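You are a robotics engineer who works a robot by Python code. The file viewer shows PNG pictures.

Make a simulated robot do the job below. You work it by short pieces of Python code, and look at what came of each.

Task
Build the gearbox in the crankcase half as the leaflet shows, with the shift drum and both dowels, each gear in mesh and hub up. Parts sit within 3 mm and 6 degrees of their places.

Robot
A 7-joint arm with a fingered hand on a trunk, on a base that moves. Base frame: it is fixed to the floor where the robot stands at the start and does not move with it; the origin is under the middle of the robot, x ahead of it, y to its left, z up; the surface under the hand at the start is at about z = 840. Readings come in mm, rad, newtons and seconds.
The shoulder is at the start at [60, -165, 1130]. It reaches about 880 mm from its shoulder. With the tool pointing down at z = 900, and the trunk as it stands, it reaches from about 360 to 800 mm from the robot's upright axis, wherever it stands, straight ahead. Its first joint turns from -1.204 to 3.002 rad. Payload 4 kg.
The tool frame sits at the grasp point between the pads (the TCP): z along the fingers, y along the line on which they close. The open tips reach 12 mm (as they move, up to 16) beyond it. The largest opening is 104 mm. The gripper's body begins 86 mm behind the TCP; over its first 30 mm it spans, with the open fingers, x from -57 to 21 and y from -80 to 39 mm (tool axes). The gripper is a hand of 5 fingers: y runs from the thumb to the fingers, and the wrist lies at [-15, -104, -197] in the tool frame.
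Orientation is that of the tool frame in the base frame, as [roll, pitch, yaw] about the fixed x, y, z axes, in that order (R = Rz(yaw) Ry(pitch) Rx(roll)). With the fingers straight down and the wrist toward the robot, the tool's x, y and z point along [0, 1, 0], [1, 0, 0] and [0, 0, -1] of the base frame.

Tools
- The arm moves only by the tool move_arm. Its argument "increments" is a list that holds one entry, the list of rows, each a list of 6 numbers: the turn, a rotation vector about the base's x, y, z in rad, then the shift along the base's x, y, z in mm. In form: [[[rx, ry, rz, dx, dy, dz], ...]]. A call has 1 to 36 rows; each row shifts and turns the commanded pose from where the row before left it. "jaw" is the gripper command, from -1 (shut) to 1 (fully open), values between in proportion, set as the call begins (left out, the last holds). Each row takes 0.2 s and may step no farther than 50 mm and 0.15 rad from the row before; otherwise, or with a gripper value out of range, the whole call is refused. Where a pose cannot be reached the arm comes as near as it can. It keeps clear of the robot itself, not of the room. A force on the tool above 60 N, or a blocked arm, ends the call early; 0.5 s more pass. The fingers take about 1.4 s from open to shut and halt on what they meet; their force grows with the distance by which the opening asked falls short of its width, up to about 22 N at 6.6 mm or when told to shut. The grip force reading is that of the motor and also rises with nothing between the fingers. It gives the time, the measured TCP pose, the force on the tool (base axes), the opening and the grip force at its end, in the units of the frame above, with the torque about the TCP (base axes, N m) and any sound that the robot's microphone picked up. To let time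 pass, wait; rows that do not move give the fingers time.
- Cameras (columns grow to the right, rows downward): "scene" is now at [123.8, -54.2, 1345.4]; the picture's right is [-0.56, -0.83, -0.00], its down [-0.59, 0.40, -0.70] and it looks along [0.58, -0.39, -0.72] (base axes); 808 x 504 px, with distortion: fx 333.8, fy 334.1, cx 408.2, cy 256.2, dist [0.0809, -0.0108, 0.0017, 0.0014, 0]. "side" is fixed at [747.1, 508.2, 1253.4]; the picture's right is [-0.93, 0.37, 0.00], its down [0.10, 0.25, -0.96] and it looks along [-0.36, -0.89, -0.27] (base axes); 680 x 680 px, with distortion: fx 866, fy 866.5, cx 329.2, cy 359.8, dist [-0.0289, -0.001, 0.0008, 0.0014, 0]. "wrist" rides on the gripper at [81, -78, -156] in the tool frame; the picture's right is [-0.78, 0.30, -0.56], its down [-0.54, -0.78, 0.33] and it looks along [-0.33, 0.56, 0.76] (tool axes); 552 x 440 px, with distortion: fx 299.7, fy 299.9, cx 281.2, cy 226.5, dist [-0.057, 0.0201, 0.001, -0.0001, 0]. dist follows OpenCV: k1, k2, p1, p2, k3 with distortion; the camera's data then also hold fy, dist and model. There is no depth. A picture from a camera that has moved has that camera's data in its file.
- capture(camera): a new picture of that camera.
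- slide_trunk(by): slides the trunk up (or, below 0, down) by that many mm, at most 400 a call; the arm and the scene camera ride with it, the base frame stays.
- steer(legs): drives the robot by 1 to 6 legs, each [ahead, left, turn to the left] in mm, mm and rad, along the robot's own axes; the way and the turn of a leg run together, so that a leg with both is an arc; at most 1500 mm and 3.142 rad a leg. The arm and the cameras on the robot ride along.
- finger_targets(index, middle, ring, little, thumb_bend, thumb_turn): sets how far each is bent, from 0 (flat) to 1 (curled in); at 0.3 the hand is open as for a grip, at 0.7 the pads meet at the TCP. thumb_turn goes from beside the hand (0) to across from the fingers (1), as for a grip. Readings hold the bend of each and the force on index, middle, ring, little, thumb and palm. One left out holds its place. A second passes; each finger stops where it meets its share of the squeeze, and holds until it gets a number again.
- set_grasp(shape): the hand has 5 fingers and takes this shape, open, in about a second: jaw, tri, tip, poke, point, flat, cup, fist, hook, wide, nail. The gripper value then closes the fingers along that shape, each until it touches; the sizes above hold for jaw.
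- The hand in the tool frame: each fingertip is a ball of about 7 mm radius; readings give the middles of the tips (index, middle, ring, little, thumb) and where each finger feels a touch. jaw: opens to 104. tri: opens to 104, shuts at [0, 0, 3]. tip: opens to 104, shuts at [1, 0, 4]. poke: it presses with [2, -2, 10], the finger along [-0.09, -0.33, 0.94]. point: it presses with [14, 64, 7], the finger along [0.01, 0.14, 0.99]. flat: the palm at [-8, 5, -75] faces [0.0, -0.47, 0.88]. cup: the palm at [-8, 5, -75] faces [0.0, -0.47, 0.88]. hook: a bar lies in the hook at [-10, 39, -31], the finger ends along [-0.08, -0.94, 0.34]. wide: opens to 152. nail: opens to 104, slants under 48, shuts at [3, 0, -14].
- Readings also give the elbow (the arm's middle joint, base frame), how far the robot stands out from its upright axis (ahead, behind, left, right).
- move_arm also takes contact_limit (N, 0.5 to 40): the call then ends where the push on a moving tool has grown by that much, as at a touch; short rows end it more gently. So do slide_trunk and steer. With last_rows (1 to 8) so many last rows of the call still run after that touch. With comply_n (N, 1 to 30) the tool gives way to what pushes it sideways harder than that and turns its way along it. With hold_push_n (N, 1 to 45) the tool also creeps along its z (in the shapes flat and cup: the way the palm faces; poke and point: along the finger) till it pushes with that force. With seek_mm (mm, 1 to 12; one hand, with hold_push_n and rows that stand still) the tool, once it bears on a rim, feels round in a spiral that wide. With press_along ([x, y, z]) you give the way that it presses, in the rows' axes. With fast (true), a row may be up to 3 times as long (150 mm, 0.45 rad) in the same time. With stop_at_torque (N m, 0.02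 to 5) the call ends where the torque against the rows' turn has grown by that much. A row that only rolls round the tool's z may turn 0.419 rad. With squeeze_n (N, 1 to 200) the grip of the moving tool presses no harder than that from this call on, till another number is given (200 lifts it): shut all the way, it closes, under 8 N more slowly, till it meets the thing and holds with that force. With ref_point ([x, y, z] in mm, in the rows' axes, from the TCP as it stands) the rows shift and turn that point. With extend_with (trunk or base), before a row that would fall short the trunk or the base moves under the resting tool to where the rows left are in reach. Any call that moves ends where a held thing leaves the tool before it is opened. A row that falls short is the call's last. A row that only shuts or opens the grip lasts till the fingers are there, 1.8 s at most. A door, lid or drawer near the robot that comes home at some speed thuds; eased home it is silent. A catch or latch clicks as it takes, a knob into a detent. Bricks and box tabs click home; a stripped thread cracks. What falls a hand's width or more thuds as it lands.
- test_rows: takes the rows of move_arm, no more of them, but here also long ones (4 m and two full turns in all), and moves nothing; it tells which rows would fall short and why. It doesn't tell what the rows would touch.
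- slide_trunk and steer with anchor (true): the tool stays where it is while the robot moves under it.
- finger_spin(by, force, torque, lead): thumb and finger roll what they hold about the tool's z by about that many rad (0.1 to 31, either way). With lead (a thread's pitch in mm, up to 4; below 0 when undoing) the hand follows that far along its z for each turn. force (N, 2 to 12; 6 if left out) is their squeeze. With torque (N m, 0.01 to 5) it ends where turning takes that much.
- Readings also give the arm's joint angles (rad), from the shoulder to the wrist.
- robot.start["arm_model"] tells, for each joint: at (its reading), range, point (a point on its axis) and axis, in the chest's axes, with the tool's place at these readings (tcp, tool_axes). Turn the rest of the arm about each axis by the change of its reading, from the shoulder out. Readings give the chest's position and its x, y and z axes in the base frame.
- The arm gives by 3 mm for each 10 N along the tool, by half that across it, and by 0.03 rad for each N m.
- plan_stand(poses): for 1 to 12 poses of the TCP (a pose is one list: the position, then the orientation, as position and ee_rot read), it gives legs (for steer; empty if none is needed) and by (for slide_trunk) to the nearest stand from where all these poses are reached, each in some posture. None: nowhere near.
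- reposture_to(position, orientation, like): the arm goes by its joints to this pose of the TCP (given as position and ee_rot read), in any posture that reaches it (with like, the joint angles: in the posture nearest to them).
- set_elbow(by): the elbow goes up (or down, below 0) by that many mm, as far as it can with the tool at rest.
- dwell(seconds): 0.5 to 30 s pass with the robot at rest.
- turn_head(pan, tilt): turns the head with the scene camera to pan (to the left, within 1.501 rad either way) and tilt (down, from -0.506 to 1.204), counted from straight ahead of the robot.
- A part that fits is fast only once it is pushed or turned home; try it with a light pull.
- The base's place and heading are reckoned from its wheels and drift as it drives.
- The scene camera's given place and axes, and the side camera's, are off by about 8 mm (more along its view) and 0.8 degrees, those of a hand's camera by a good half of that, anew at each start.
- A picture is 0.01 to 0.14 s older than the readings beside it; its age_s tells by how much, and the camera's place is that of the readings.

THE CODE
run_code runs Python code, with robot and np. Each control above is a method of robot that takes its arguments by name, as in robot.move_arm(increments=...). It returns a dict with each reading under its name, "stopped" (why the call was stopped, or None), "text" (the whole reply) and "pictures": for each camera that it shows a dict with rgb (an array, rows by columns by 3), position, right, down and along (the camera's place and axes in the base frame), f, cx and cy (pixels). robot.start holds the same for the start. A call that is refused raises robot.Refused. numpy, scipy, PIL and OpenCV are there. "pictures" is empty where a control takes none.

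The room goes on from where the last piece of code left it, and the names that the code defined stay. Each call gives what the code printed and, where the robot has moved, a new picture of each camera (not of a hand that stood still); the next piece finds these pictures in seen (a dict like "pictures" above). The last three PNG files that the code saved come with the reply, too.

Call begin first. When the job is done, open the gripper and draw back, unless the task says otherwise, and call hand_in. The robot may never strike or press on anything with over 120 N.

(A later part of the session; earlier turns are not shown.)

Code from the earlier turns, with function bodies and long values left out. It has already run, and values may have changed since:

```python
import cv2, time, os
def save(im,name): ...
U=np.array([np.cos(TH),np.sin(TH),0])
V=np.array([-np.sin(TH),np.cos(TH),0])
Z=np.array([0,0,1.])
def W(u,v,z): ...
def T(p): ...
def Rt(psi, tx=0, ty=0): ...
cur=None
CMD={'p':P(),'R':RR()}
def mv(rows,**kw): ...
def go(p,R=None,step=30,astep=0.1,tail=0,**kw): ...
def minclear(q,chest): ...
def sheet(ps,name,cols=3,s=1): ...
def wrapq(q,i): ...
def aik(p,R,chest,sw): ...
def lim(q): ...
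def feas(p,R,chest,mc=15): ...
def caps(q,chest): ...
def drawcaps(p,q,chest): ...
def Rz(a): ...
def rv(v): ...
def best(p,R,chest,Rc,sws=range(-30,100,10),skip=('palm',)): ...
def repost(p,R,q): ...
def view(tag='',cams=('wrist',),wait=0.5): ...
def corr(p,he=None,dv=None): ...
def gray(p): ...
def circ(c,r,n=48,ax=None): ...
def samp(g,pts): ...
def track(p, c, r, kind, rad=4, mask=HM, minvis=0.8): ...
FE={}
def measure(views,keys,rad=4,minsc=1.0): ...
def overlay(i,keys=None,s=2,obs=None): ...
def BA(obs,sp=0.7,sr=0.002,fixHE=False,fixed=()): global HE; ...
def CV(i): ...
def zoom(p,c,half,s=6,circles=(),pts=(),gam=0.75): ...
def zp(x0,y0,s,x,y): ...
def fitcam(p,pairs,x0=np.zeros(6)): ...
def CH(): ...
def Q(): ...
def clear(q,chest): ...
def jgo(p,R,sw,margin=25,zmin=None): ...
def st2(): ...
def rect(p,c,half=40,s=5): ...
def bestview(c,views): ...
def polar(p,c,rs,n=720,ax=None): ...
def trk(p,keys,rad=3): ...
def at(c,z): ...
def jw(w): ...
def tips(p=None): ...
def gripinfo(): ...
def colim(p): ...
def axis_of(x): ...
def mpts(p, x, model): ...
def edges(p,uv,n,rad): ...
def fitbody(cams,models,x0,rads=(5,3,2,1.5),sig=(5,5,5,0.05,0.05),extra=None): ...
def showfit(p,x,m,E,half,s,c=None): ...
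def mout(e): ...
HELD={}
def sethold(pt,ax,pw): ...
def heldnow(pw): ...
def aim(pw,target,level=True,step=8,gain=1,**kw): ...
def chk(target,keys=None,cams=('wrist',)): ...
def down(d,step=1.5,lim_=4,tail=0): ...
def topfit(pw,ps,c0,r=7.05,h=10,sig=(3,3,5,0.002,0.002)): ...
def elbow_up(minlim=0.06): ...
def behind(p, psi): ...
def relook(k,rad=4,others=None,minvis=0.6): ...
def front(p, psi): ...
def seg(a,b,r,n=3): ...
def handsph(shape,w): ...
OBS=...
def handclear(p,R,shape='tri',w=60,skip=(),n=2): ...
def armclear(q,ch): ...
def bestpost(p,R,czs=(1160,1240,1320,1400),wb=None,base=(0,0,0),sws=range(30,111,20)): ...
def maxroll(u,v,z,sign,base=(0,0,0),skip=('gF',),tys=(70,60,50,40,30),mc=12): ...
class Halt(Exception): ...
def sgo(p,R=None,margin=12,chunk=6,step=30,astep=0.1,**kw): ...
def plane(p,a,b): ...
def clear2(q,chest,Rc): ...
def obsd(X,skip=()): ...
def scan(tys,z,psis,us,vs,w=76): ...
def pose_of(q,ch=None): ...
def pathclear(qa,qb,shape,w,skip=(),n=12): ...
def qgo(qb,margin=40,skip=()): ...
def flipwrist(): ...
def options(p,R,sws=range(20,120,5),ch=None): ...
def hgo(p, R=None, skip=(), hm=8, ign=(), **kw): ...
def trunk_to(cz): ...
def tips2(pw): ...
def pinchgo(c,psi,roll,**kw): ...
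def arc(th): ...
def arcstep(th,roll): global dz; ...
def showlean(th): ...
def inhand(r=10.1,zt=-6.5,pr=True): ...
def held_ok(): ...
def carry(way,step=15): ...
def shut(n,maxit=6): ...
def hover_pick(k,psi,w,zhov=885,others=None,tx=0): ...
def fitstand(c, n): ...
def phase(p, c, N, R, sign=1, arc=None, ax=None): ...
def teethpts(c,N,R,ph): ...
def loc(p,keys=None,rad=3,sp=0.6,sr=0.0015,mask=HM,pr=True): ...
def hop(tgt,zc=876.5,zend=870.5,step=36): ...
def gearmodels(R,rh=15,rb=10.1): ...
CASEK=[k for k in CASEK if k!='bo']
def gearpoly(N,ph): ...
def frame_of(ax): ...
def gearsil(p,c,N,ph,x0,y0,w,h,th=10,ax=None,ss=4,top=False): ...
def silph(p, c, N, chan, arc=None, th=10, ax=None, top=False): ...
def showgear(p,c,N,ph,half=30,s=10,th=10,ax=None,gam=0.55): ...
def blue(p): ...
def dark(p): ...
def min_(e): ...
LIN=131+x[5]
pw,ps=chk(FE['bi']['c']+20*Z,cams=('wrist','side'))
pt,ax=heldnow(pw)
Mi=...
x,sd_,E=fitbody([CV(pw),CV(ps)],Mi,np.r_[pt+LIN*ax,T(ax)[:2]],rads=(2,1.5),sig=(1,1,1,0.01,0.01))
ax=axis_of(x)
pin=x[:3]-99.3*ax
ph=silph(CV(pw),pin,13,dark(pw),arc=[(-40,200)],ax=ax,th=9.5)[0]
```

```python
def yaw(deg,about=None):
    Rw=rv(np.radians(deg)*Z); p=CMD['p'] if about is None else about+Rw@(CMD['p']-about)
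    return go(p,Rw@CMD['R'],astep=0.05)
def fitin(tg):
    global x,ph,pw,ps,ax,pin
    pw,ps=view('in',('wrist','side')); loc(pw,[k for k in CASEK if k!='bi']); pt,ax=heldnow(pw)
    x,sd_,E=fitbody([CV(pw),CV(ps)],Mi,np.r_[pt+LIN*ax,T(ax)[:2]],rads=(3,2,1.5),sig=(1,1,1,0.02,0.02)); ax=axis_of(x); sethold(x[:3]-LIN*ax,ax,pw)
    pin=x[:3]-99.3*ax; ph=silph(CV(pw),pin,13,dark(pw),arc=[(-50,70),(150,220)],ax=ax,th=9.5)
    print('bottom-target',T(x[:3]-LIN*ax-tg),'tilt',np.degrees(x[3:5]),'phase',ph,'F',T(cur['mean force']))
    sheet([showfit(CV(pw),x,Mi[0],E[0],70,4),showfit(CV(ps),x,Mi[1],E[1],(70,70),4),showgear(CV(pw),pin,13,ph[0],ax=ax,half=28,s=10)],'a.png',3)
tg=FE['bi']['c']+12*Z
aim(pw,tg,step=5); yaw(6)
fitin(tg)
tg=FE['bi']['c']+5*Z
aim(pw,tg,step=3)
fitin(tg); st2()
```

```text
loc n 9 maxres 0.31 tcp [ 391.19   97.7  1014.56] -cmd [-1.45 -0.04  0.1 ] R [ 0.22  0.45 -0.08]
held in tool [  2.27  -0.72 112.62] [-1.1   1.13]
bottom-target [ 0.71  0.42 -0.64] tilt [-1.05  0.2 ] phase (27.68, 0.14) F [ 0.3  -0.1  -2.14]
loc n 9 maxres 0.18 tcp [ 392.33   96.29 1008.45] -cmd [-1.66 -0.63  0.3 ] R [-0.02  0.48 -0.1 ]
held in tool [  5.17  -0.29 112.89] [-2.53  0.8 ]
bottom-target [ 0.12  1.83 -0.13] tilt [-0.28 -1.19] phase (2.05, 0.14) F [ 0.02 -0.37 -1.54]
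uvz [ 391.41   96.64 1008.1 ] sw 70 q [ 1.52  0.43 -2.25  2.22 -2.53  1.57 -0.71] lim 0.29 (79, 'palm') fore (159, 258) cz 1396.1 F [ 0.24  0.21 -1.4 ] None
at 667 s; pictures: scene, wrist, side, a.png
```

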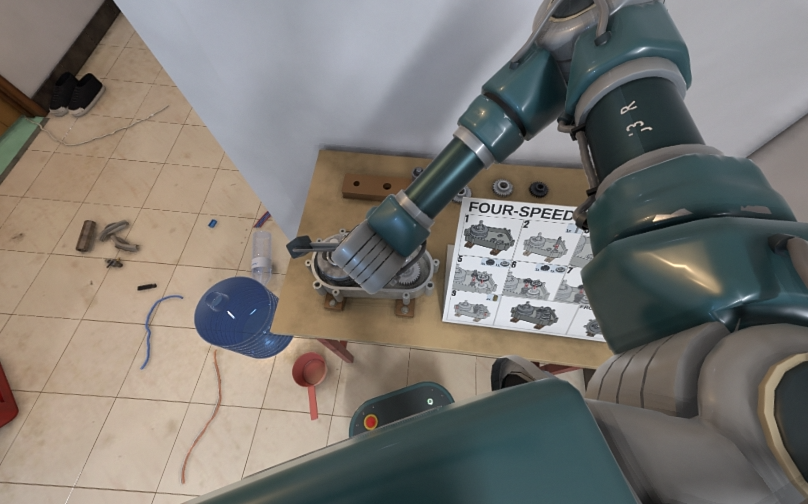

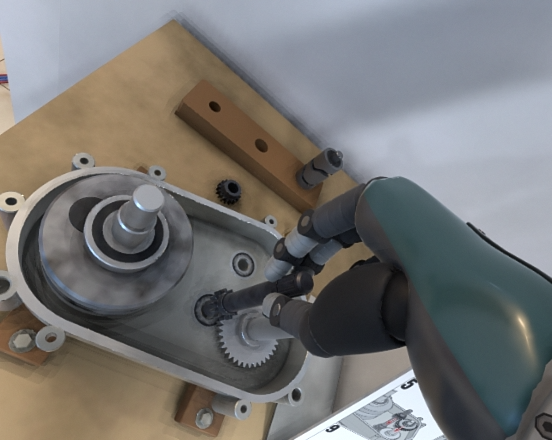

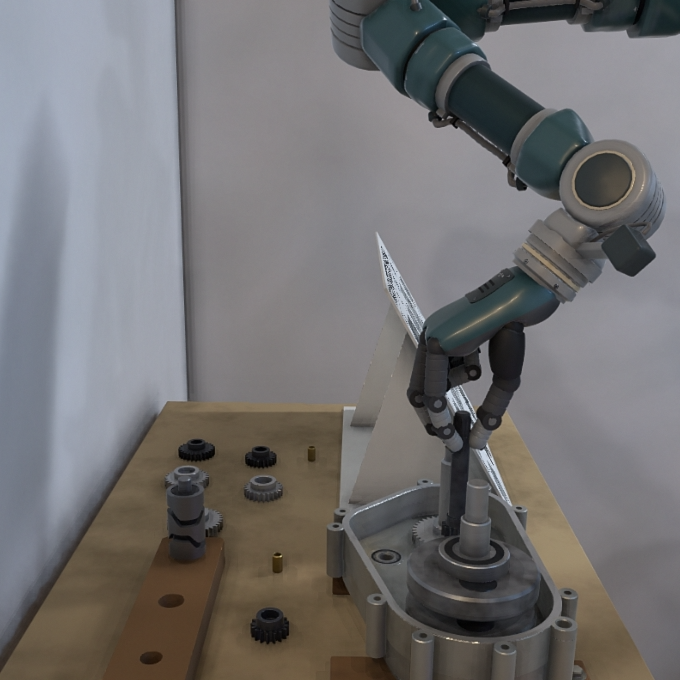

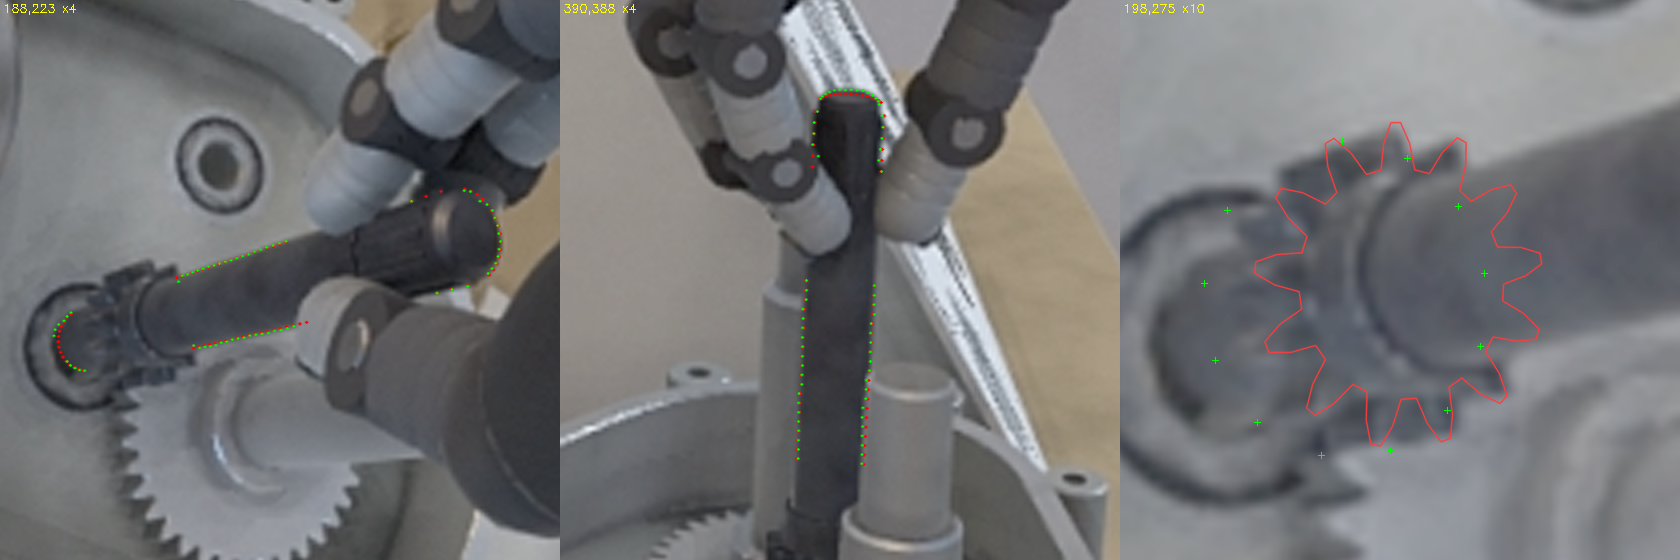

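```python
HELD['p']=np.array([2.4,-0.4,112.7]); a_=np.radians([-1.15,0.85]); HELD['a']=np.r_[a_,-np.sqrt(1-a_@a_)]
Mi[0]=Mi[0][:3]
tg=FE['bi']['c']+3*Z
aim(pw,tg,step=2)
pw=chk(tg,[k for k in CASEK if k!='bi'])
down(11,step=1.0,lim_=3)
pw=chk(FE['bi']['c'],[k for k in CASEK if k!='bi'])
fitin(FE['bi']['c'])
```

```text
loc n 9 maxres 0.16 tcp [ 392.78   98.01 1006.17] -cmd [-1.65  0.54  0.13] R [ 0.34  0.43 -0.07]
   held-target [ 0.13  1.88 -0.17] tilt [-0.06 -0.36] F [ 0.03  0.26 -1.99]
STOPPED: stopped in row 7: the force on the tool changed by as much as was asked; the commanded pose now lies on the row's line, as far along as the tool got
down: z 1002.6 moved 3.4 F [ 0.29 -0.16 -1.57] Tq [-0.05 -0.01  0.02] 
loc n 9 maxres 0.18 tcp [ 393.07   98.52 1001.91] -cmd [-1.36  1.04 -0.69] R [0.04 0.04 0.1 ]
   held-target [ 0.41  2.44 -1.42] tilt [-0.06 -0.39] F [ 0.08  0.4  -1.57]
loc n 9 maxres 0.1 tcp [ 393.13   98.44 1001.84] -cmd [-1.3   0.96 -0.76] R [0.06 0.05 0.08]
held in tool [  3.98   0.16 112.87] [-2.18  0.67]
bottom-target [ 0.99  3.99 -1.68] tilt [-0.21 -1.45] phase (3.88, 0.13) F [-0.2  -0.12 -1.42]
at 671 s; pictures: scene, wrist, side, a.png
```

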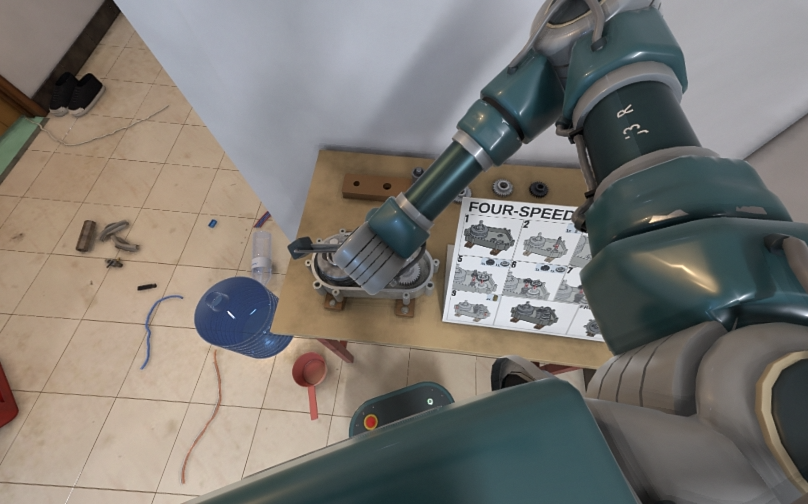

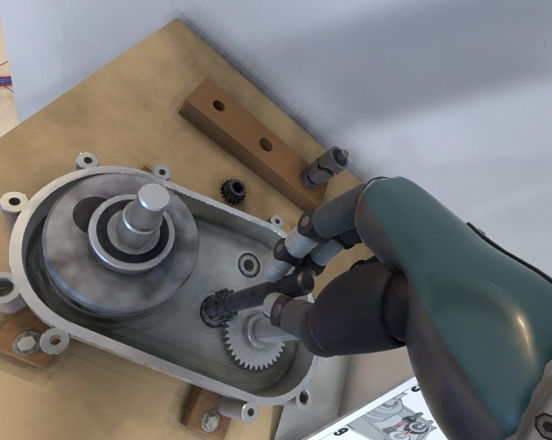

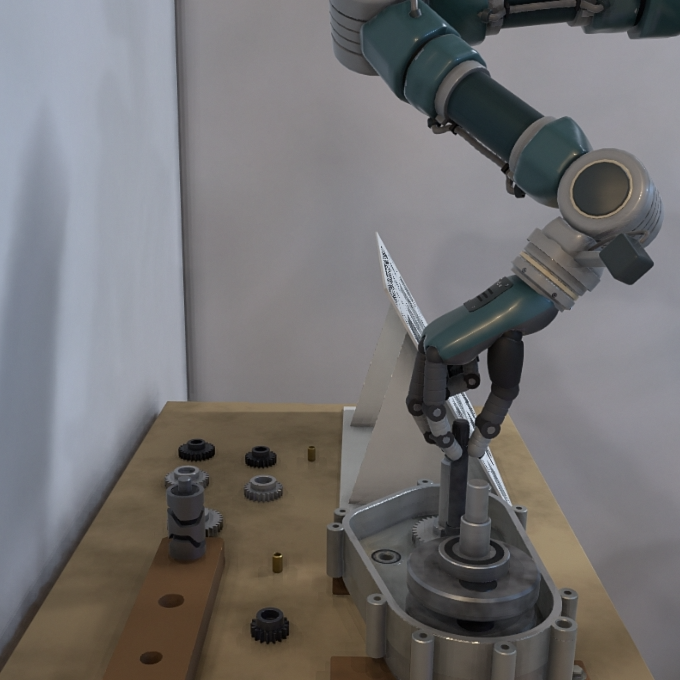

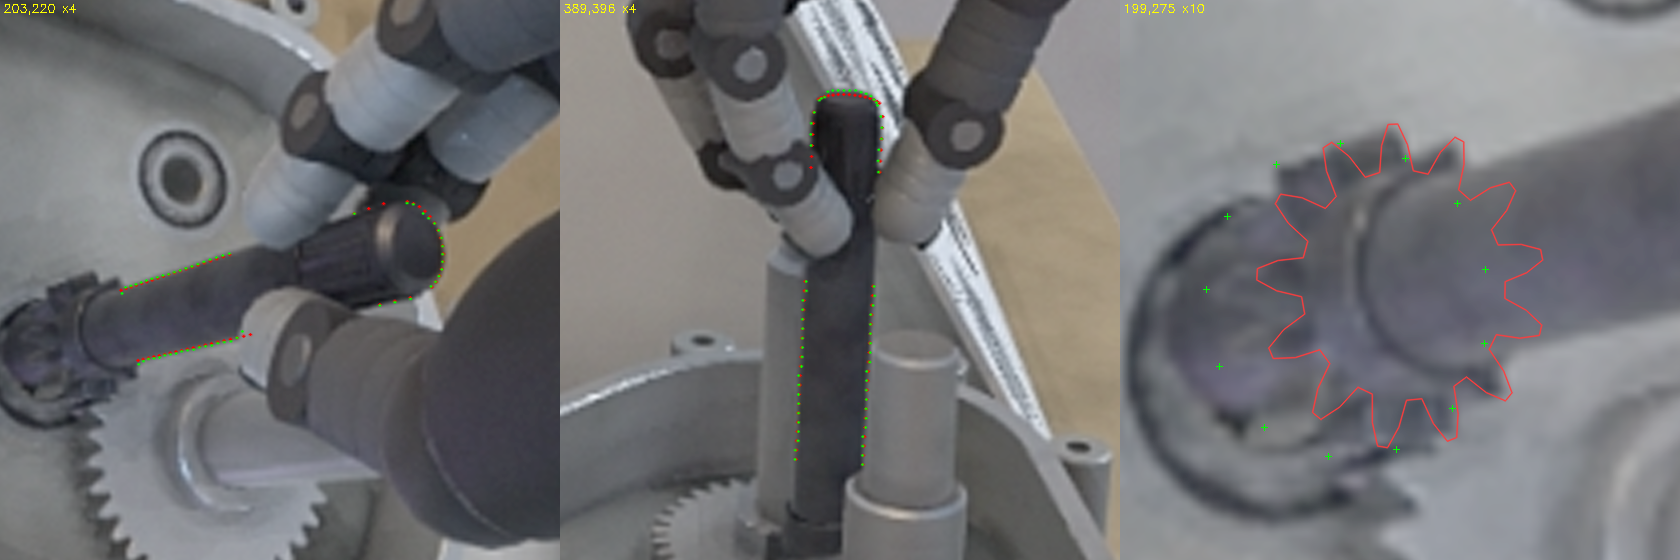

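```python
NB=[k for k in CASEK if k!='bi']
go(CMD['p']+2.5*Z,step=1.5); go(CMD['p']-0.7*U-2.9*V,step=1.5)
pw=chk(FE['bi']['c'],NB); pt,ax=heldnow(pw)
save(zoom(CV(pw),FE['bi']['c'],30,14,circles=[(FE['bi']['c'],FE['bi']['r']),(FE['bi']['c'],7.2)],pts=[pt+7*(np.cos(a)*U+np.sin(a)*V) for a in np.radians(np.arange(0,200,20))],gam=0.5),'a.png'); print(FE['bi'])
```

```text
loc n 9 maxres 0.23 tcp [ 392.16   95.38 1003.92] -cmd [-1.57  0.8  -1.18] R [-0.03  0.09  0.05]
   held-target [-0.05  0.75  0.4 ] tilt [-0.17 -1.36] F [ 0.44 -0.11 -2.12]
{'c': array([401.17, -61.17, 890.62]), 'r': np.float64(13.409093426271328), 'kind': 'ridge', 'sd': array([0.44, 0.43, 1.51])}
at 673 s; pictures: scene, wrist, side, a.png
```

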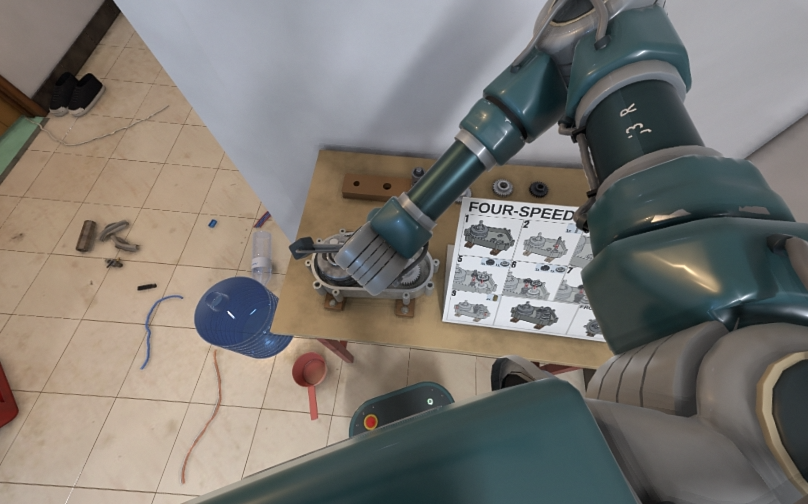

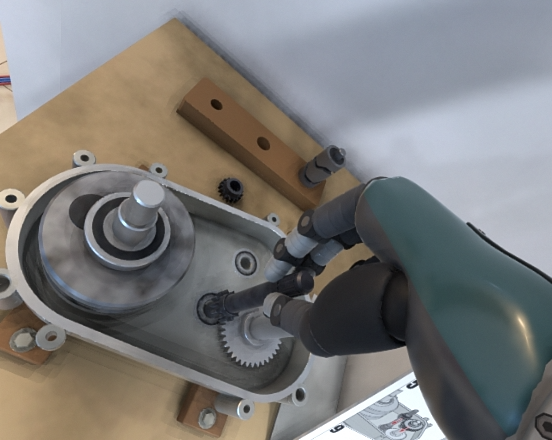

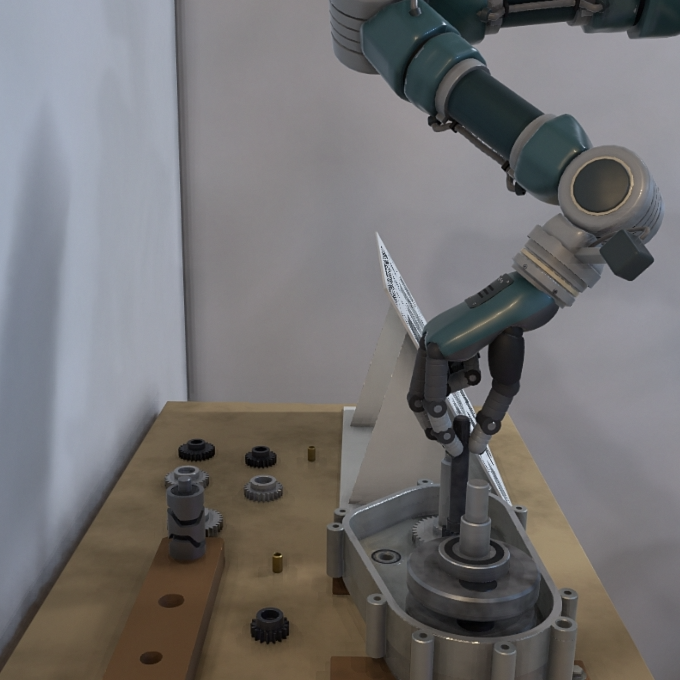

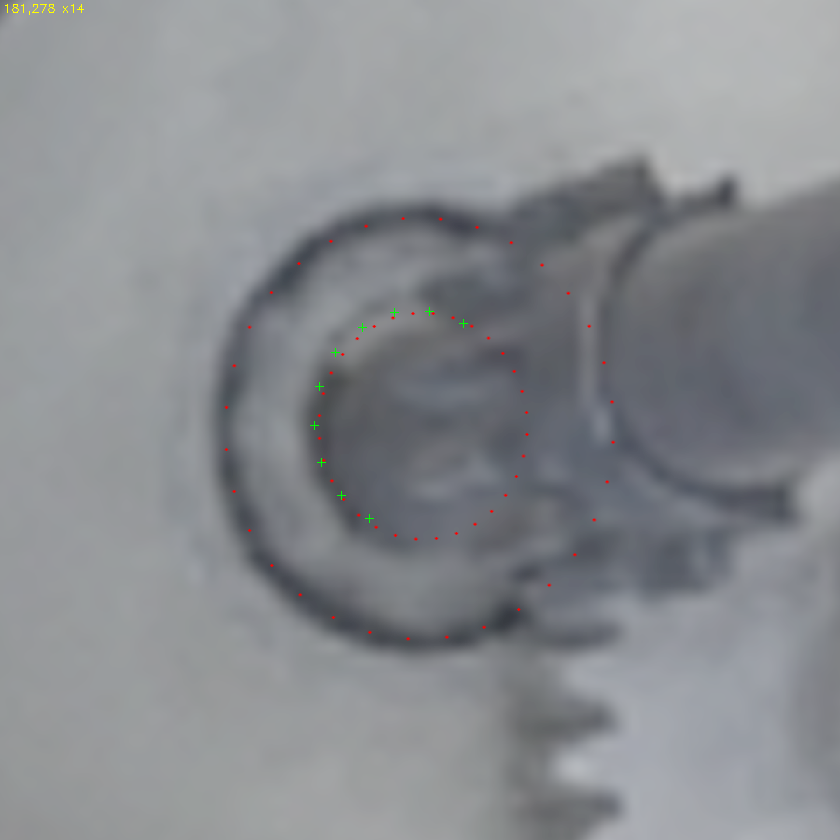

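```python
go(CMD['p']+0.4*U-0.3*V,step=1)
down(8,step=1.0,lim_=3)
fitin(FE['bi']['c'])
```

```text
down: z 998.4 moved 6.7 F [ 0.02  0.14 -1.62] Tq [ 0.01  0.   -0.01] 
loc n 9 maxres 0.19 tcp [392.91  95.31 996.42] -cmd [-1.22  1.03 -0.68] R [-0.05  0.01  0.05]
held in tool [  3.08  -0.5  112.76] [-1.91  0.93]
bottom-target [ 0.21 -0.26 -6.99] tilt [ 0.01 -1.06] phase (4.7, 0.14) F [-0.53 -0.62 -2.27]
at 676 s; pictures: scene, wrist, side, a.png
```

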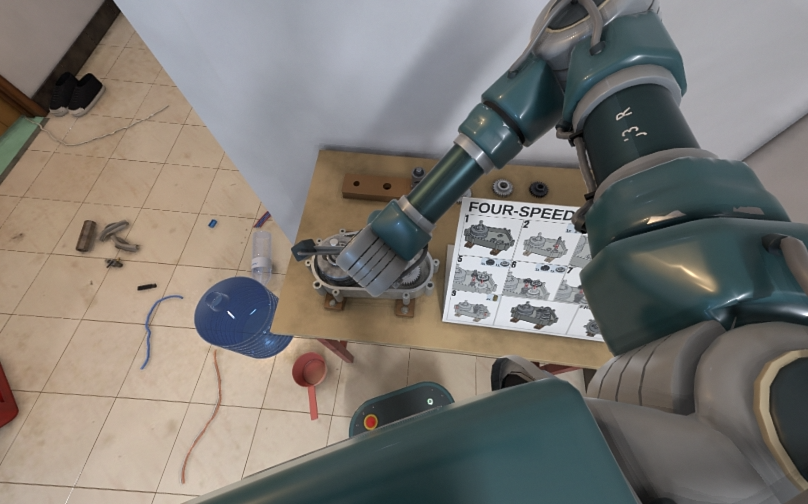

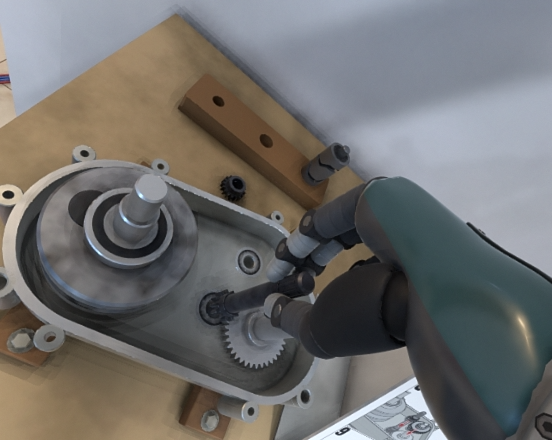

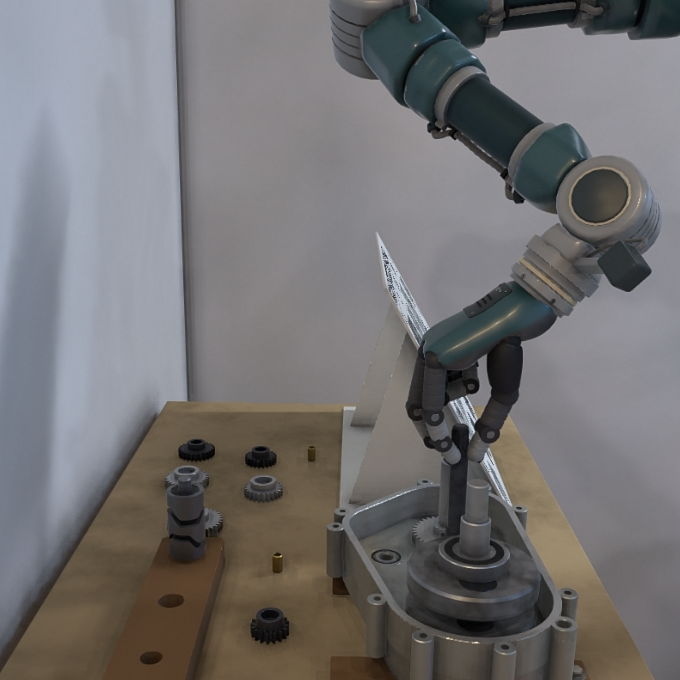

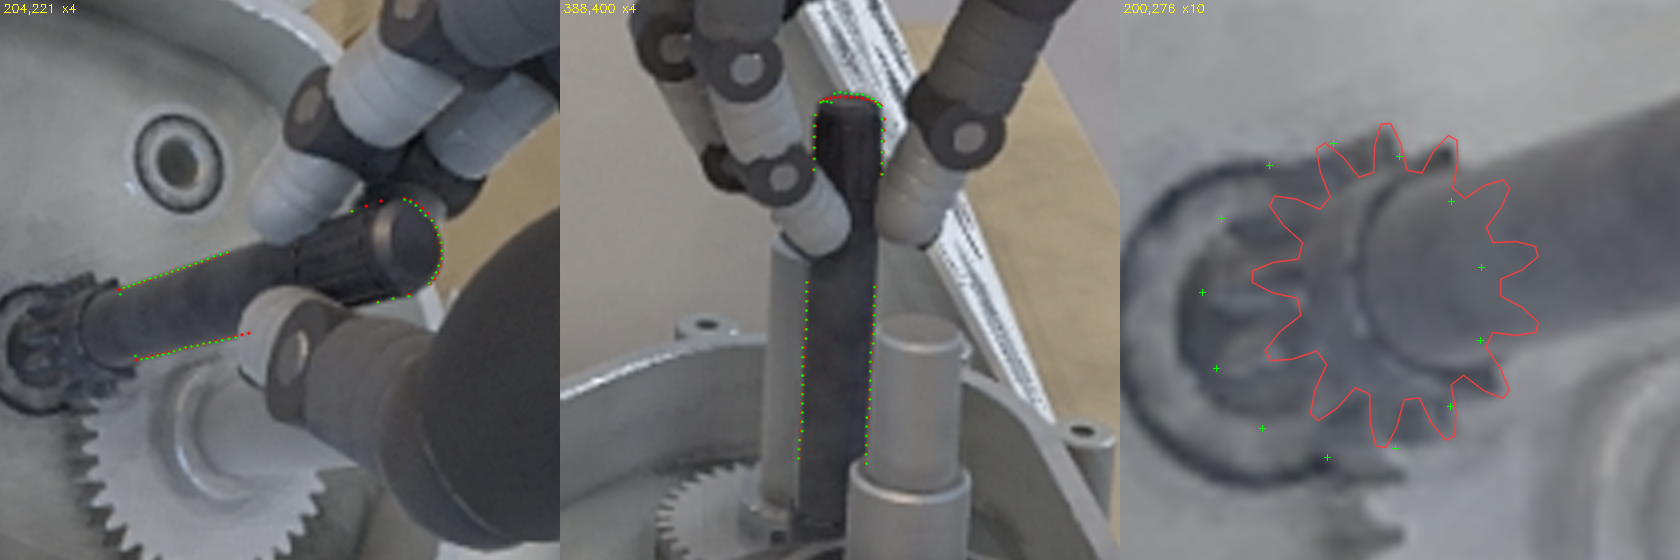

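```python
yaw(-1); go(CMD['p']+1.3*V,step=0.7)
down(18,step=1.0,lim_=4)
fitin(FE['bi']['c']); print(T(x[:3]))
```

```text
STOPPED: stopped in row 18: the force on the tool changed by as much as was asked; the commanded pose now lies on the row's line, as far along as the tool got
down: z 979.3 moved 17.8 F [-0.3   0.29 -1.88] Tq [-0.03  0.02  0.  ] 
loc n 8 maxres 0.2 tcp [392.55  96.17 979.92] -cmd [-1.58  0.59  0.62] R [ 0.11 -0.06 -0.03]
held in tool [  1.88   0.33 112.65] [-1.39  0.47]
bottom-target [  0.49  -0.54 -23.34] tilt [-0.37 -0.58] phase (5.88, 0.17) F [ 0.34  0.39 -1.67]
[ 393.67   95.12 1000.05]
at 683 s; pictures: scene, wrist, side, a.png
```

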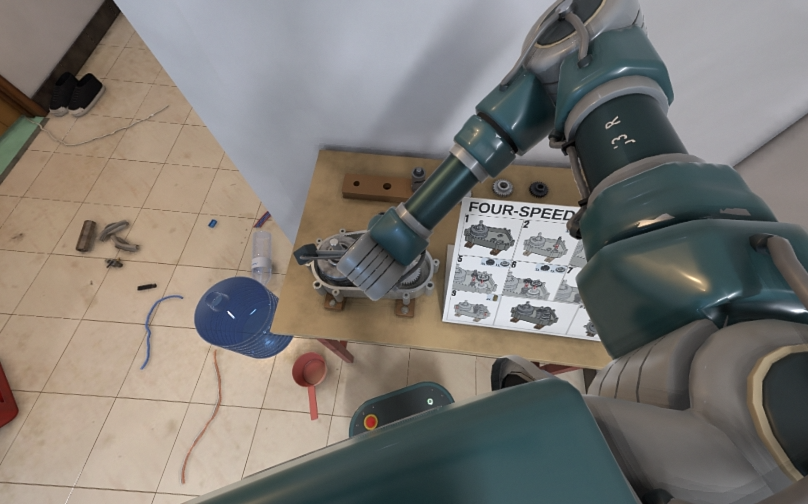

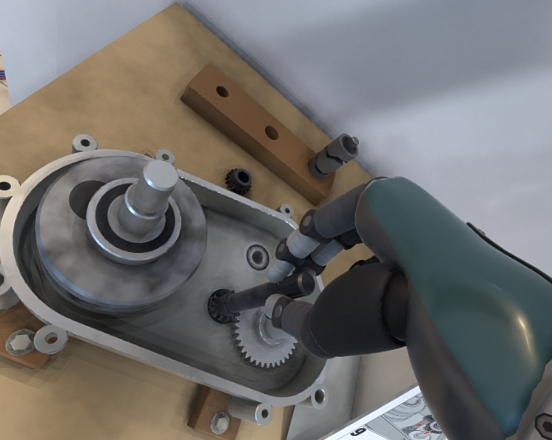

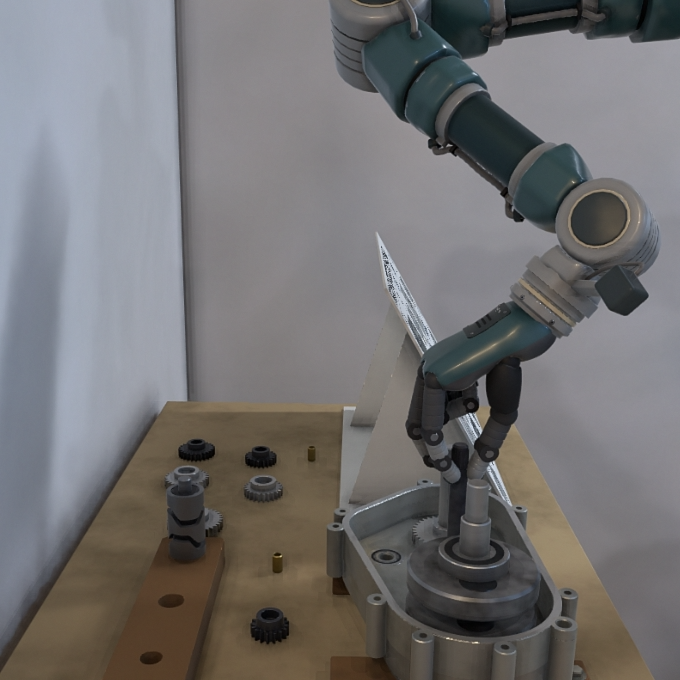

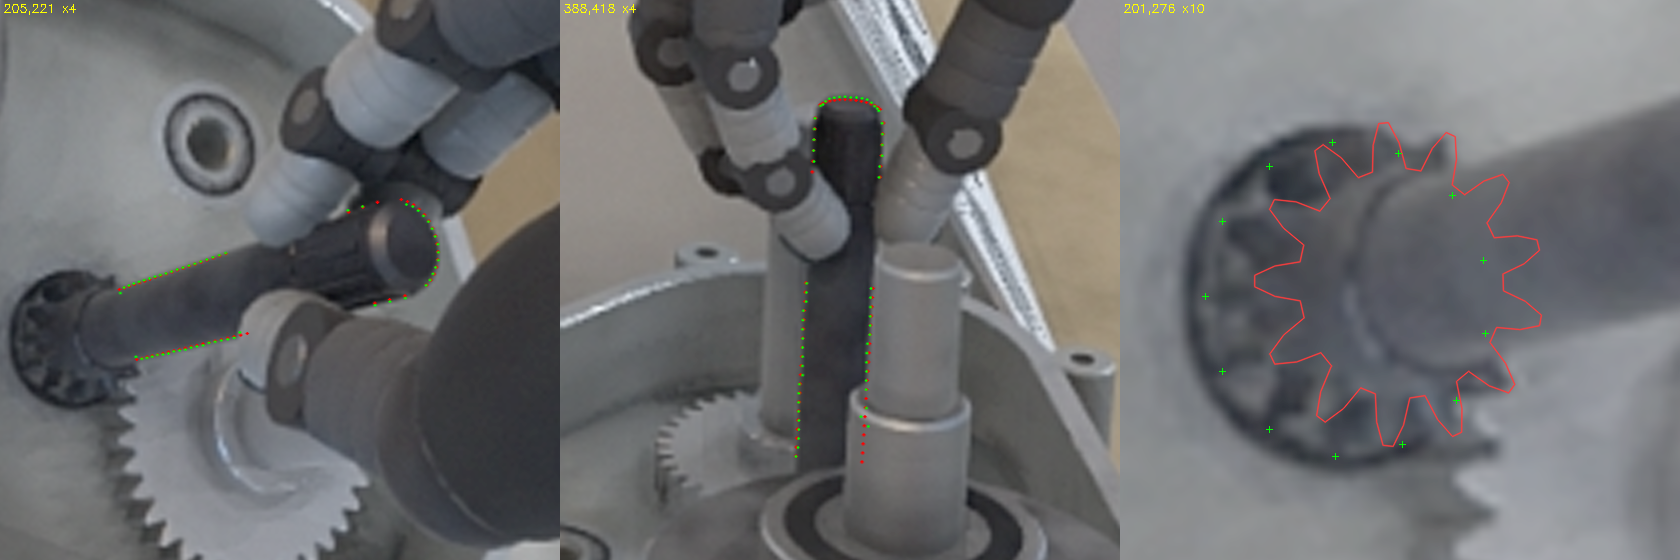

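```python
go(CMD['p']+0.7*V,step=0.7)
go(CMD['p']-2.5*Z,step=0.5); pw=chk(FE['bi']['c'],NB)
go(CMD['p']+2.0*Z,step=1)
mv([[0.]*6]*5,jaw=jw(34)); gripinfo()
go(at(CMD['p'],1030),step=8,contact_limit=5)
pw,ps=view('inseat',('wrist','side')); loc(pw,NB)
x,sd_,E,m=topfit(pw,ps,W(394,97,1000),r=7.0,h=25); print(T(x[:3]),sd_); INTOP=x[:3].copy()
OBS['in']=((394,97),7.2,1000.5); OBS['inp']=((394,97),13.2,901); OBS['inh']=((394,97),8.5,909)
sheet([showfit(CV(pw),x,m,E[0],50,6),showfit(CV(ps),x,m,E[1],50,6),zoom(CV(pw),W(394,85,901),30,10,gam=0.55)],'a.png',3)
```

```text
loc n 7 maxres 0.23 tcp [392.32  96.83 979.3 ] -cmd [-1.81  0.56  2.5 ] R [ 0.17 -0.28 -0.02]
   held-target [  0.69   0.24 -23.96] tilt [-0.58 -0.64] F [0.45 0.1  5.23]
w 33.6 gf 0.1 ff [0.0, 0.0, 0.1, 0.1, 0.1, 0.0] tips [[9.5, 24.6, 4.4], [-9.2, 23.8, 4.2], [-0.5, -24.6, 3.1]] touch None F [-0.1   0.    0.42]
loc n 8 maxres 0.15 tcp [ 392.51   96.52 1030.14] -cmd [-1.62  0.24  0.14] R [ 0.13 -0.04 -0.07]
[393.93  97.38 998.83] [0.07 0.13 0.22 0.   0.  ]
at 691 s; pictures: scene, wrist, side, a.png
```

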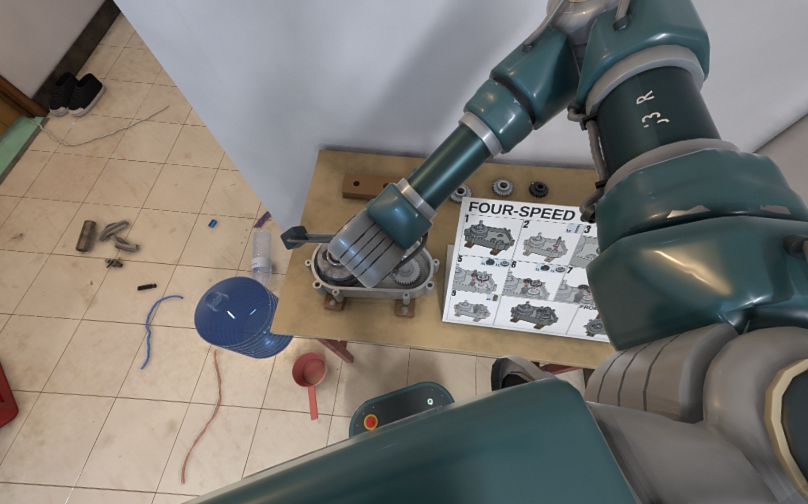

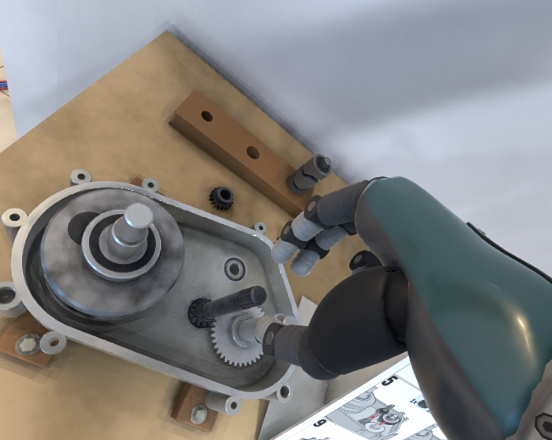

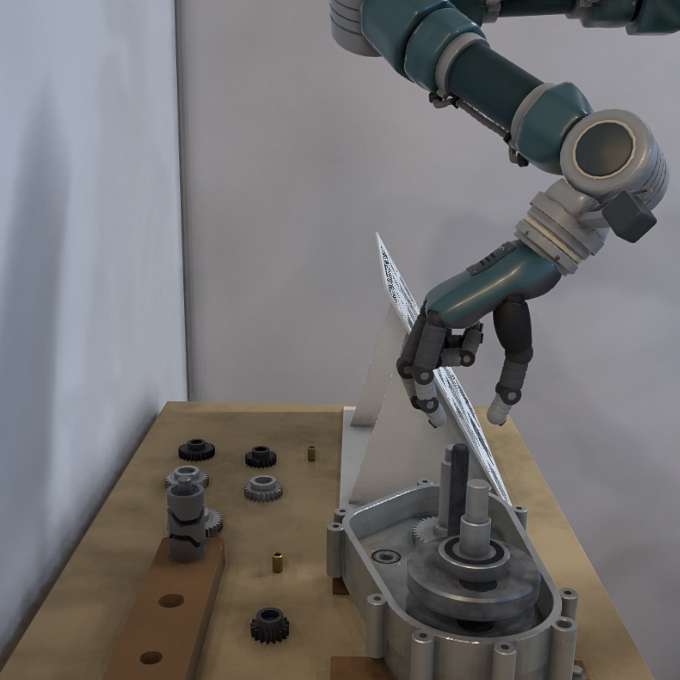

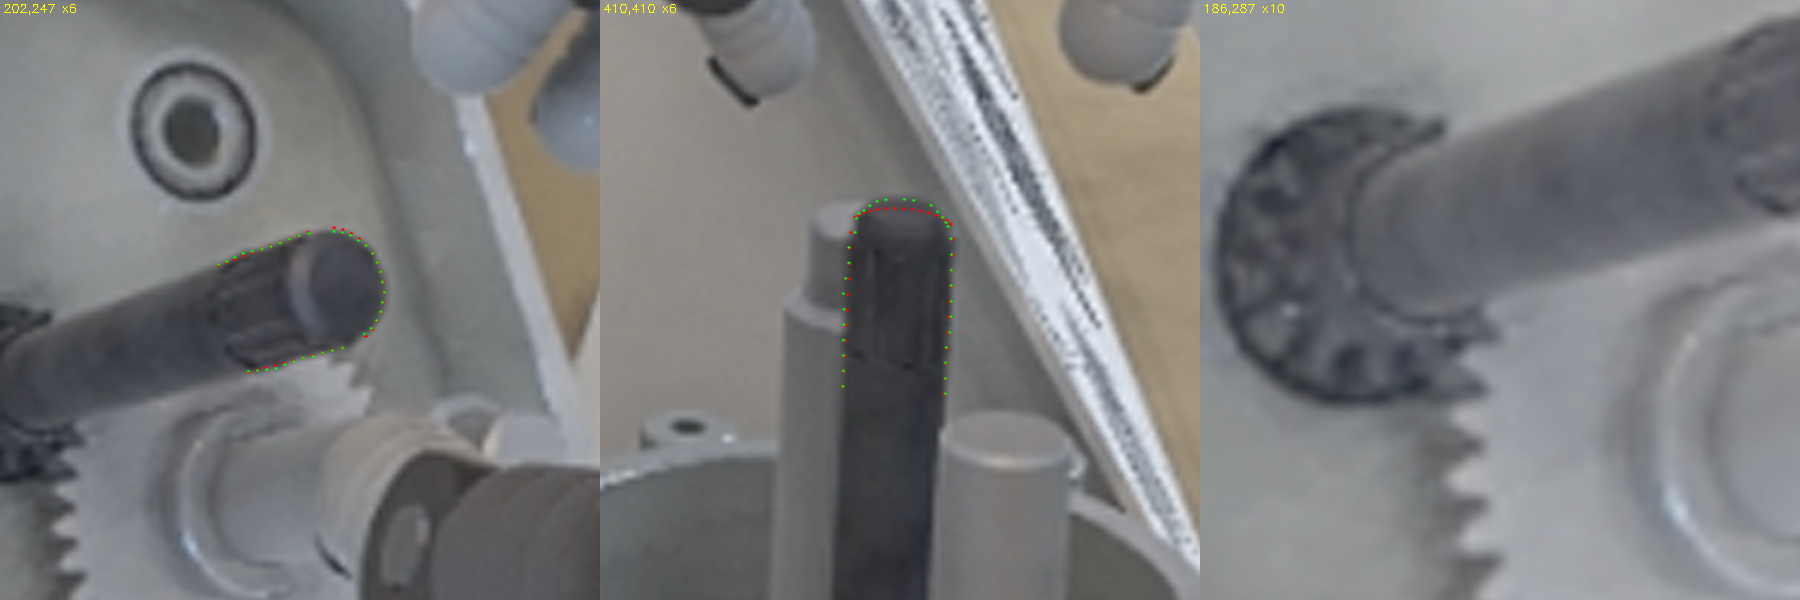

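```python
INTOP=W(393.9,97.1,999.6)
def opts2(p,R,ch=None):
    ch=CH() if ch is None else ch; best={}
    for sw in range(20,120,10):
        for q in aik(p,R,ch,sw):
            if q[1]<1.57 and lim(q)>0:
                k='p' if q[5]>0 else 'n'; v=(round(float(lim(q)),2),sw,minclear(q,ch)[0])
                if v[2]>25 and (k not in best or v>best[k]): best[k]=v
    return best
for nm,c_,z,w_,sk in (('g1',(394,97),927,30,('in','inp','inh','gFo','gFh')),('gE',(394,97),935,36,('in','inp','inh','gFo','gFh')),('gA',(393.7,54.2),917,56,('out','gFo','gFh'))):
    for psi in list(range(-180,-100,20))+list(range(-40,81,10)):
        p=W(*c_,z); print(nm,psi,handclear(p,Rt(psi),'tri',w_,sk,2),opts2(p,Rt(psi)))
```

```text
g1 -180 [(21, 'case', 1), (23, 'crank', 23)] {'n': (0.69, 80, 35), 'p': (0.69, 80, 35)}
g1 -160 [(15, 'out', 0), (20, 'case', 7)] {'n': (0.6, 80, 74), 'p': (0.6, 80, 74)}
g1 -140 [(5, 'out', 2), (15, 'crank', 16)] {'n': (0.48, 80, 87), 'p': (0.48, 80, 87)}
g1 -120 [(-7, 'out', 4), (6, 'crank', 16)] {'n': (0.39, 80, 84), 'p': (0.45, 70, 84)}
g1 -40 [(-13, 'out', 22), (15, 'crank', 16)] {'p': (0.31, 70, 66), 'n': (0.2, 90, 66)}
g1 -30 [(-9, 'out', 25), (20, 'crank', 16)] {'p': (0.33, 80, 68), 'n': (0.24, 80, 68)}
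g1 -20 [(-10, 'out', 26), (24, 'case', 14)] {'n': (0.36, 80, 70), 'p': (0.35, 80, 70)}
g1 -10 [(-10, 'out', 27), (22, 'case', 14)] {'n': (0.41, 80, 73), 'p': (0.26, 70, 73)}
g1 0 [(-10, 'out', 27), (22, 'case', 14)] {'n': (0.43, 90, 75), 'p': (0.18, 70, 75)}
g1 10 [(-10, 'out', 27), (22, 'case', 14)] {'n': (0.45, 110, 63), 'p': (0.11, 60, 75)}
g1 20 [(-4, 'out', 27), (17, 'crank', 2)] {'n': (0.43, 110, 70)}
g1 30 [(3, 'out', 27), (11, 'crank', 2)] {'n': (0.43, 110, 67)}
g1 40 [(6, 'crank', 2), (6, 'out', 19)] {'n': (0.43, 110, 62)}
g1 50 [(0, 'out', 19), (2, 'crank', 2)] {'n': (0.45, 110, 56)}
g1 60 [(-6, 'out', 19), (-2, 'crank', 2)] {'n': (0.47, 110, 46), 'p': (0.1, 110, 46)}
g1 70 [(-10, 'out', 19), (-3, 'crank', 2)] {'n': (0.51, 110, 27), 'p': (0.25, 100, 29)}
g1 80 [(-13, 'out', 18), (-3, 'crank', 2)] {}
gE -180 [(22, 'case', 0), (27, 'out', 0)] {'n': (0.69, 80, 34), 'p': (0.69, 80, 34)}
gE -160 [(16, 'out', 0), (22, 'case', 7)] {'n': (0.6, 80, 74), 'p': (0.6, 80, 74)}
gE -140 [(5, 'out', 0), (15, 'crank', 15)] {'n': (0.47, 80, 92), 'p': (0.47, 80, 92)}
gE -120 [(-7, 'out', 2), (6, 'crank', 15)] {'n': (0.39, 70, 85), 'p': (0.45, 70, 85)}
gE -40 [(-11, 'out', 22), (15, 'crank', 15)] {'p': (0.32, 70, 66), 'n': (0.19, 90, 66)}
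gE -30 [(-7, 'out', 22), (21, 'crank', 15)] {'p': (0.31, 80, 67), 'n': (0.24, 80, 67)}
gE -20 [(-5, 'out', 23), (26, 'case', 14)] {'n': (0.35, 80, 70), 'p': (0.35, 80, 70)}
gE -10 [(-2, 'out', 27), (24, 'case', 14)] {'n': (0.4, 80, 73), 'p': (0.27, 70, 72)}
gE 0 [(-2, 'out', 27), (24, 'case', 14)] {'n': (0.42, 90, 75), 'p': (0.19, 70, 75)}
gE 10 [(-2, 'out', 27), (23, 'crank', 0)] {'n': (0.43, 110, 63), 'p': (0.12, 60, 75)}
gE 20 [(0, 'out', 27), (18, 'crank', 0)] {'n': (0.41, 110, 70)}
gE 30 [(5, 'out', 27), (12, 'crank', 1)] {'n': (0.41, 110, 69)}
gE 40 [(7, 'crank', 1), (9, 'out', 19)] {'n': (0.41, 110, 64)}
gE 50 [(2, 'crank', 1), (4, 'out', 19)] {'n': (0.42, 110, 59)}
gE 60 [(-1, 'crank', 1), (0, 'out', 19)] {'n': (0.45, 110, 49), 'p': (0.11, 110, 49)}
gE 70 [(-7, 'out', 18), (-3, 'crank', 1)] {'n': (0.48, 110, 31), 'p': (0.26, 100, 33)}
gE 80 [(-13, 'out', 17), (-3, 'crank', 1)] {'n': (0.43, 70, 28), 'p': (0.16, 70, 28)}
gA -180 [(-11, 'in', 27), (0, 'case', 0)] {}
gA -160 [(-1, 'case', 0), (-1, 'in', 27)] {'n': (0.61, 80, 44), 'p': (0.61, 80, 44)}
gA -140 [(-1, 'case', 7), (6, 'in', 21)] {'n': (0.49, 80, 50), 'p': (0.49, 80, 50)}
gA -120 [(-6, 'in', 20), (0, 'case', 0)] {'n': (0.4, 80, 41), 'p': (0.44, 70, 41)}
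gA -40 [(-1, 'case', 7), (13, 'in', 19)] {}
gA -30 [(0, 'case', 7), (19, 'in', 20)] {'p': (0.33, 80, 26), 'n': (0.25, 90, 26)}
gA -20 [(1, 'case', 7), (25, 'in', 21)] {'n': (0.37, 80, 29), 'p': (0.25, 70, 29)}
gA -10 [(3, 'case', 8), (23, 'in', 31)] {'n': (0.4, 80, 31), 'p': (0.19, 70, 31)}
gA 0 [(5, 'case', 14), (21, 'in', 31)] {'n': (0.43, 110, 32), 'p': (0.09, 60, 32)}
gA 10 [(2, 'case', 14), (19, 'in', 31)] {'n': (0.41, 110, 32)}
gA 20 [(0, 'case', 14), (16, 'in', 31)] {'n': (0.4, 110, 29)}
gA 30 [(0, 'case', 14), (11, 'in', 30)] {'n': (0.39, 110, 26)}
gA 40 [(1, 'case', 14), (5, 'in', 30)] {}
gA 50 [(-2, 'in', 30), (3, 'case', 14)] {}
gA 60 [(-8, 'in', 30), (3, 'case', 14)] {}
gA 70 [(-13, 'in', 30), (1, 'case', 14)] {}
gA 80 [(-14, 'in', 30), (1, 'case', 14)] {}
at 691 s; pictures: none, as the robot has not moved
```

```python
for k,w_ in (('g1',44),('gA',72),('gE',50),('gB',66),('gD',58),('gC',56)):
    for psi in range(-180,21,20):
        p=at(FE[k]['c'],851); hc=[h for h in handclear(p,Rt(psi),'tri',w_,(k,'table'),2)]
        o=opts2(p,Rt(psi))
        if hc[0][0]>3 and o: print(k,psi,hc,o)
```

```text
g1 -60 [(12, 'case', 26), (20, 'rack', 3)] {'n': (0.47, 90, 57), 'p': (0.53, 80, 70)}
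g1 -40 [(12, 'rack', 2), (18, 'case', 27)] {'n': (0.61, 80, 53), 'p': (0.49, 80, 53)}
g1 -20 [(7, 'rack', 2), (9, 'case', 19)] {'n': (0.61, 80, 33), 'p': (0.4, 70, 49)}
g1 0 [(4, 'case', 19), (8, 'rack', 9)] {'n': (0.28, 60, 39), 'p': (0.27, 60, 39)}
g1 20 [(4, 'case', 19), (7, 'rack', 9)] {'n': (0.13, 50, 26), 'p': (0.09, 50, 26)}
gA -80 [(20, 'rack', 15), (24, 'drum', 42)] {'n': (0.58, 80, 26), 'p': (0.65, 70, 26)}
gA -60 [(25, 'gB', 9), (26, 'rack', 15)] {'n': (0.64, 70, 34), 'p': (0.61, 70, 34)}
gA -40 [(35, 'gB', 9), (37, 'rack', 15)] {'n': (0.44, 60, 29), 'p': (0.44, 60, 29)}
gA -20 [(48, 'drum', 45), (48, 'wall', 3)] {'n': (0.25, 50, 26), 'p': (0.25, 50, 26)}
gA 0 [(48, 'wall', 3), (53, 'gB', 25)] {'n': (0.08, 40, 28), 'p': (0.08, 40, 28)}
gA 20 [(40, 'gC', 15), (48, 'wall', 10)] {'n': (0.32, 50, 29)}
gE -140 [(16, 'd2', 8), (31, 'wall', 45)] {'n': (0.21, 90, 31), 'p': (0.53, 60, 31)}
gE -120 [(30, 'd2', 7), (34, 'wall', 45)] {'n': (0.3, 80, 32), 'p': (0.61, 60, 34)}
gE -100 [(28, 'gC', 15), (40, 'd2', 22)] {'n': (0.39, 70, 31), 'p': (0.62, 60, 42)}
gE -80 [(25, 'gC', 15), (36, 'gD', 0)] {'n': (0.37, 50, 32), 'p': (0.37, 50, 32)}
gB -60 [(15, 'gD', 8), (32, 'gA', 15)] {'n': (0.81, 80, 28), 'p': (0.57, 60, 36)}
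gB -40 [(26, 'gC', 15), (29, 'wall', 3)] {'n': (0.83, 70, 27), 'p': (0.43, 60, 38)}
gB -20 [(18, 'gC', 15), (22, 'wall', 3)] {'n': (0.63, 60, 28), 'p': (0.28, 50, 34)}
gB 0 [(20, 'gC', 15), (22, 'wall', 3)] {'n': (0.43, 50, 27), 'p': (0.11, 50, 27)}
gD -60 [(23, 'gB', 15), (34, 'gE', 15)] {'n': (0.94, 70, 33), 'p': (0.58, 60, 34)}
gD -40 [(21, 'gE', 15), (29, 'wall', 3)] {'n': (0.74, 60, 30), 'p': (0.45, 50, 40)}
gD -20 [(14, 'gE', 15), (22, 'wall', 3)] {'n': (0.54, 50, 29), 'p': (0.26, 50, 29)}
gC -160 [(30, 'gB', 15), (38, 'gA', 15)] {'p': (0.45, 60, 37)}
gC -140 [(30, 'gA', 15), (43, 'gB', 15)] {'n': (0.03, 40, 43), 'p': (0.52, 60, 43)}
gC -120 [(29, 'gA', 15), (30, 'gE', 2)] {'n': (0.12, 80, 34), 'p': (0.54, 60, 46)}
gC -100 [(22, 'gE', 2), (35, 'gA', 15)] {'n': (0.22, 70, 33), 'p': (0.55, 70, 33)}
gC -80 [(22, 'gE', 9), (43, 'gB', 0)] {'n': (0.26, 50, 29), 'p': (0.26, 50, 29)}
at 691 s; pictures: none, as the robot has not moved
```

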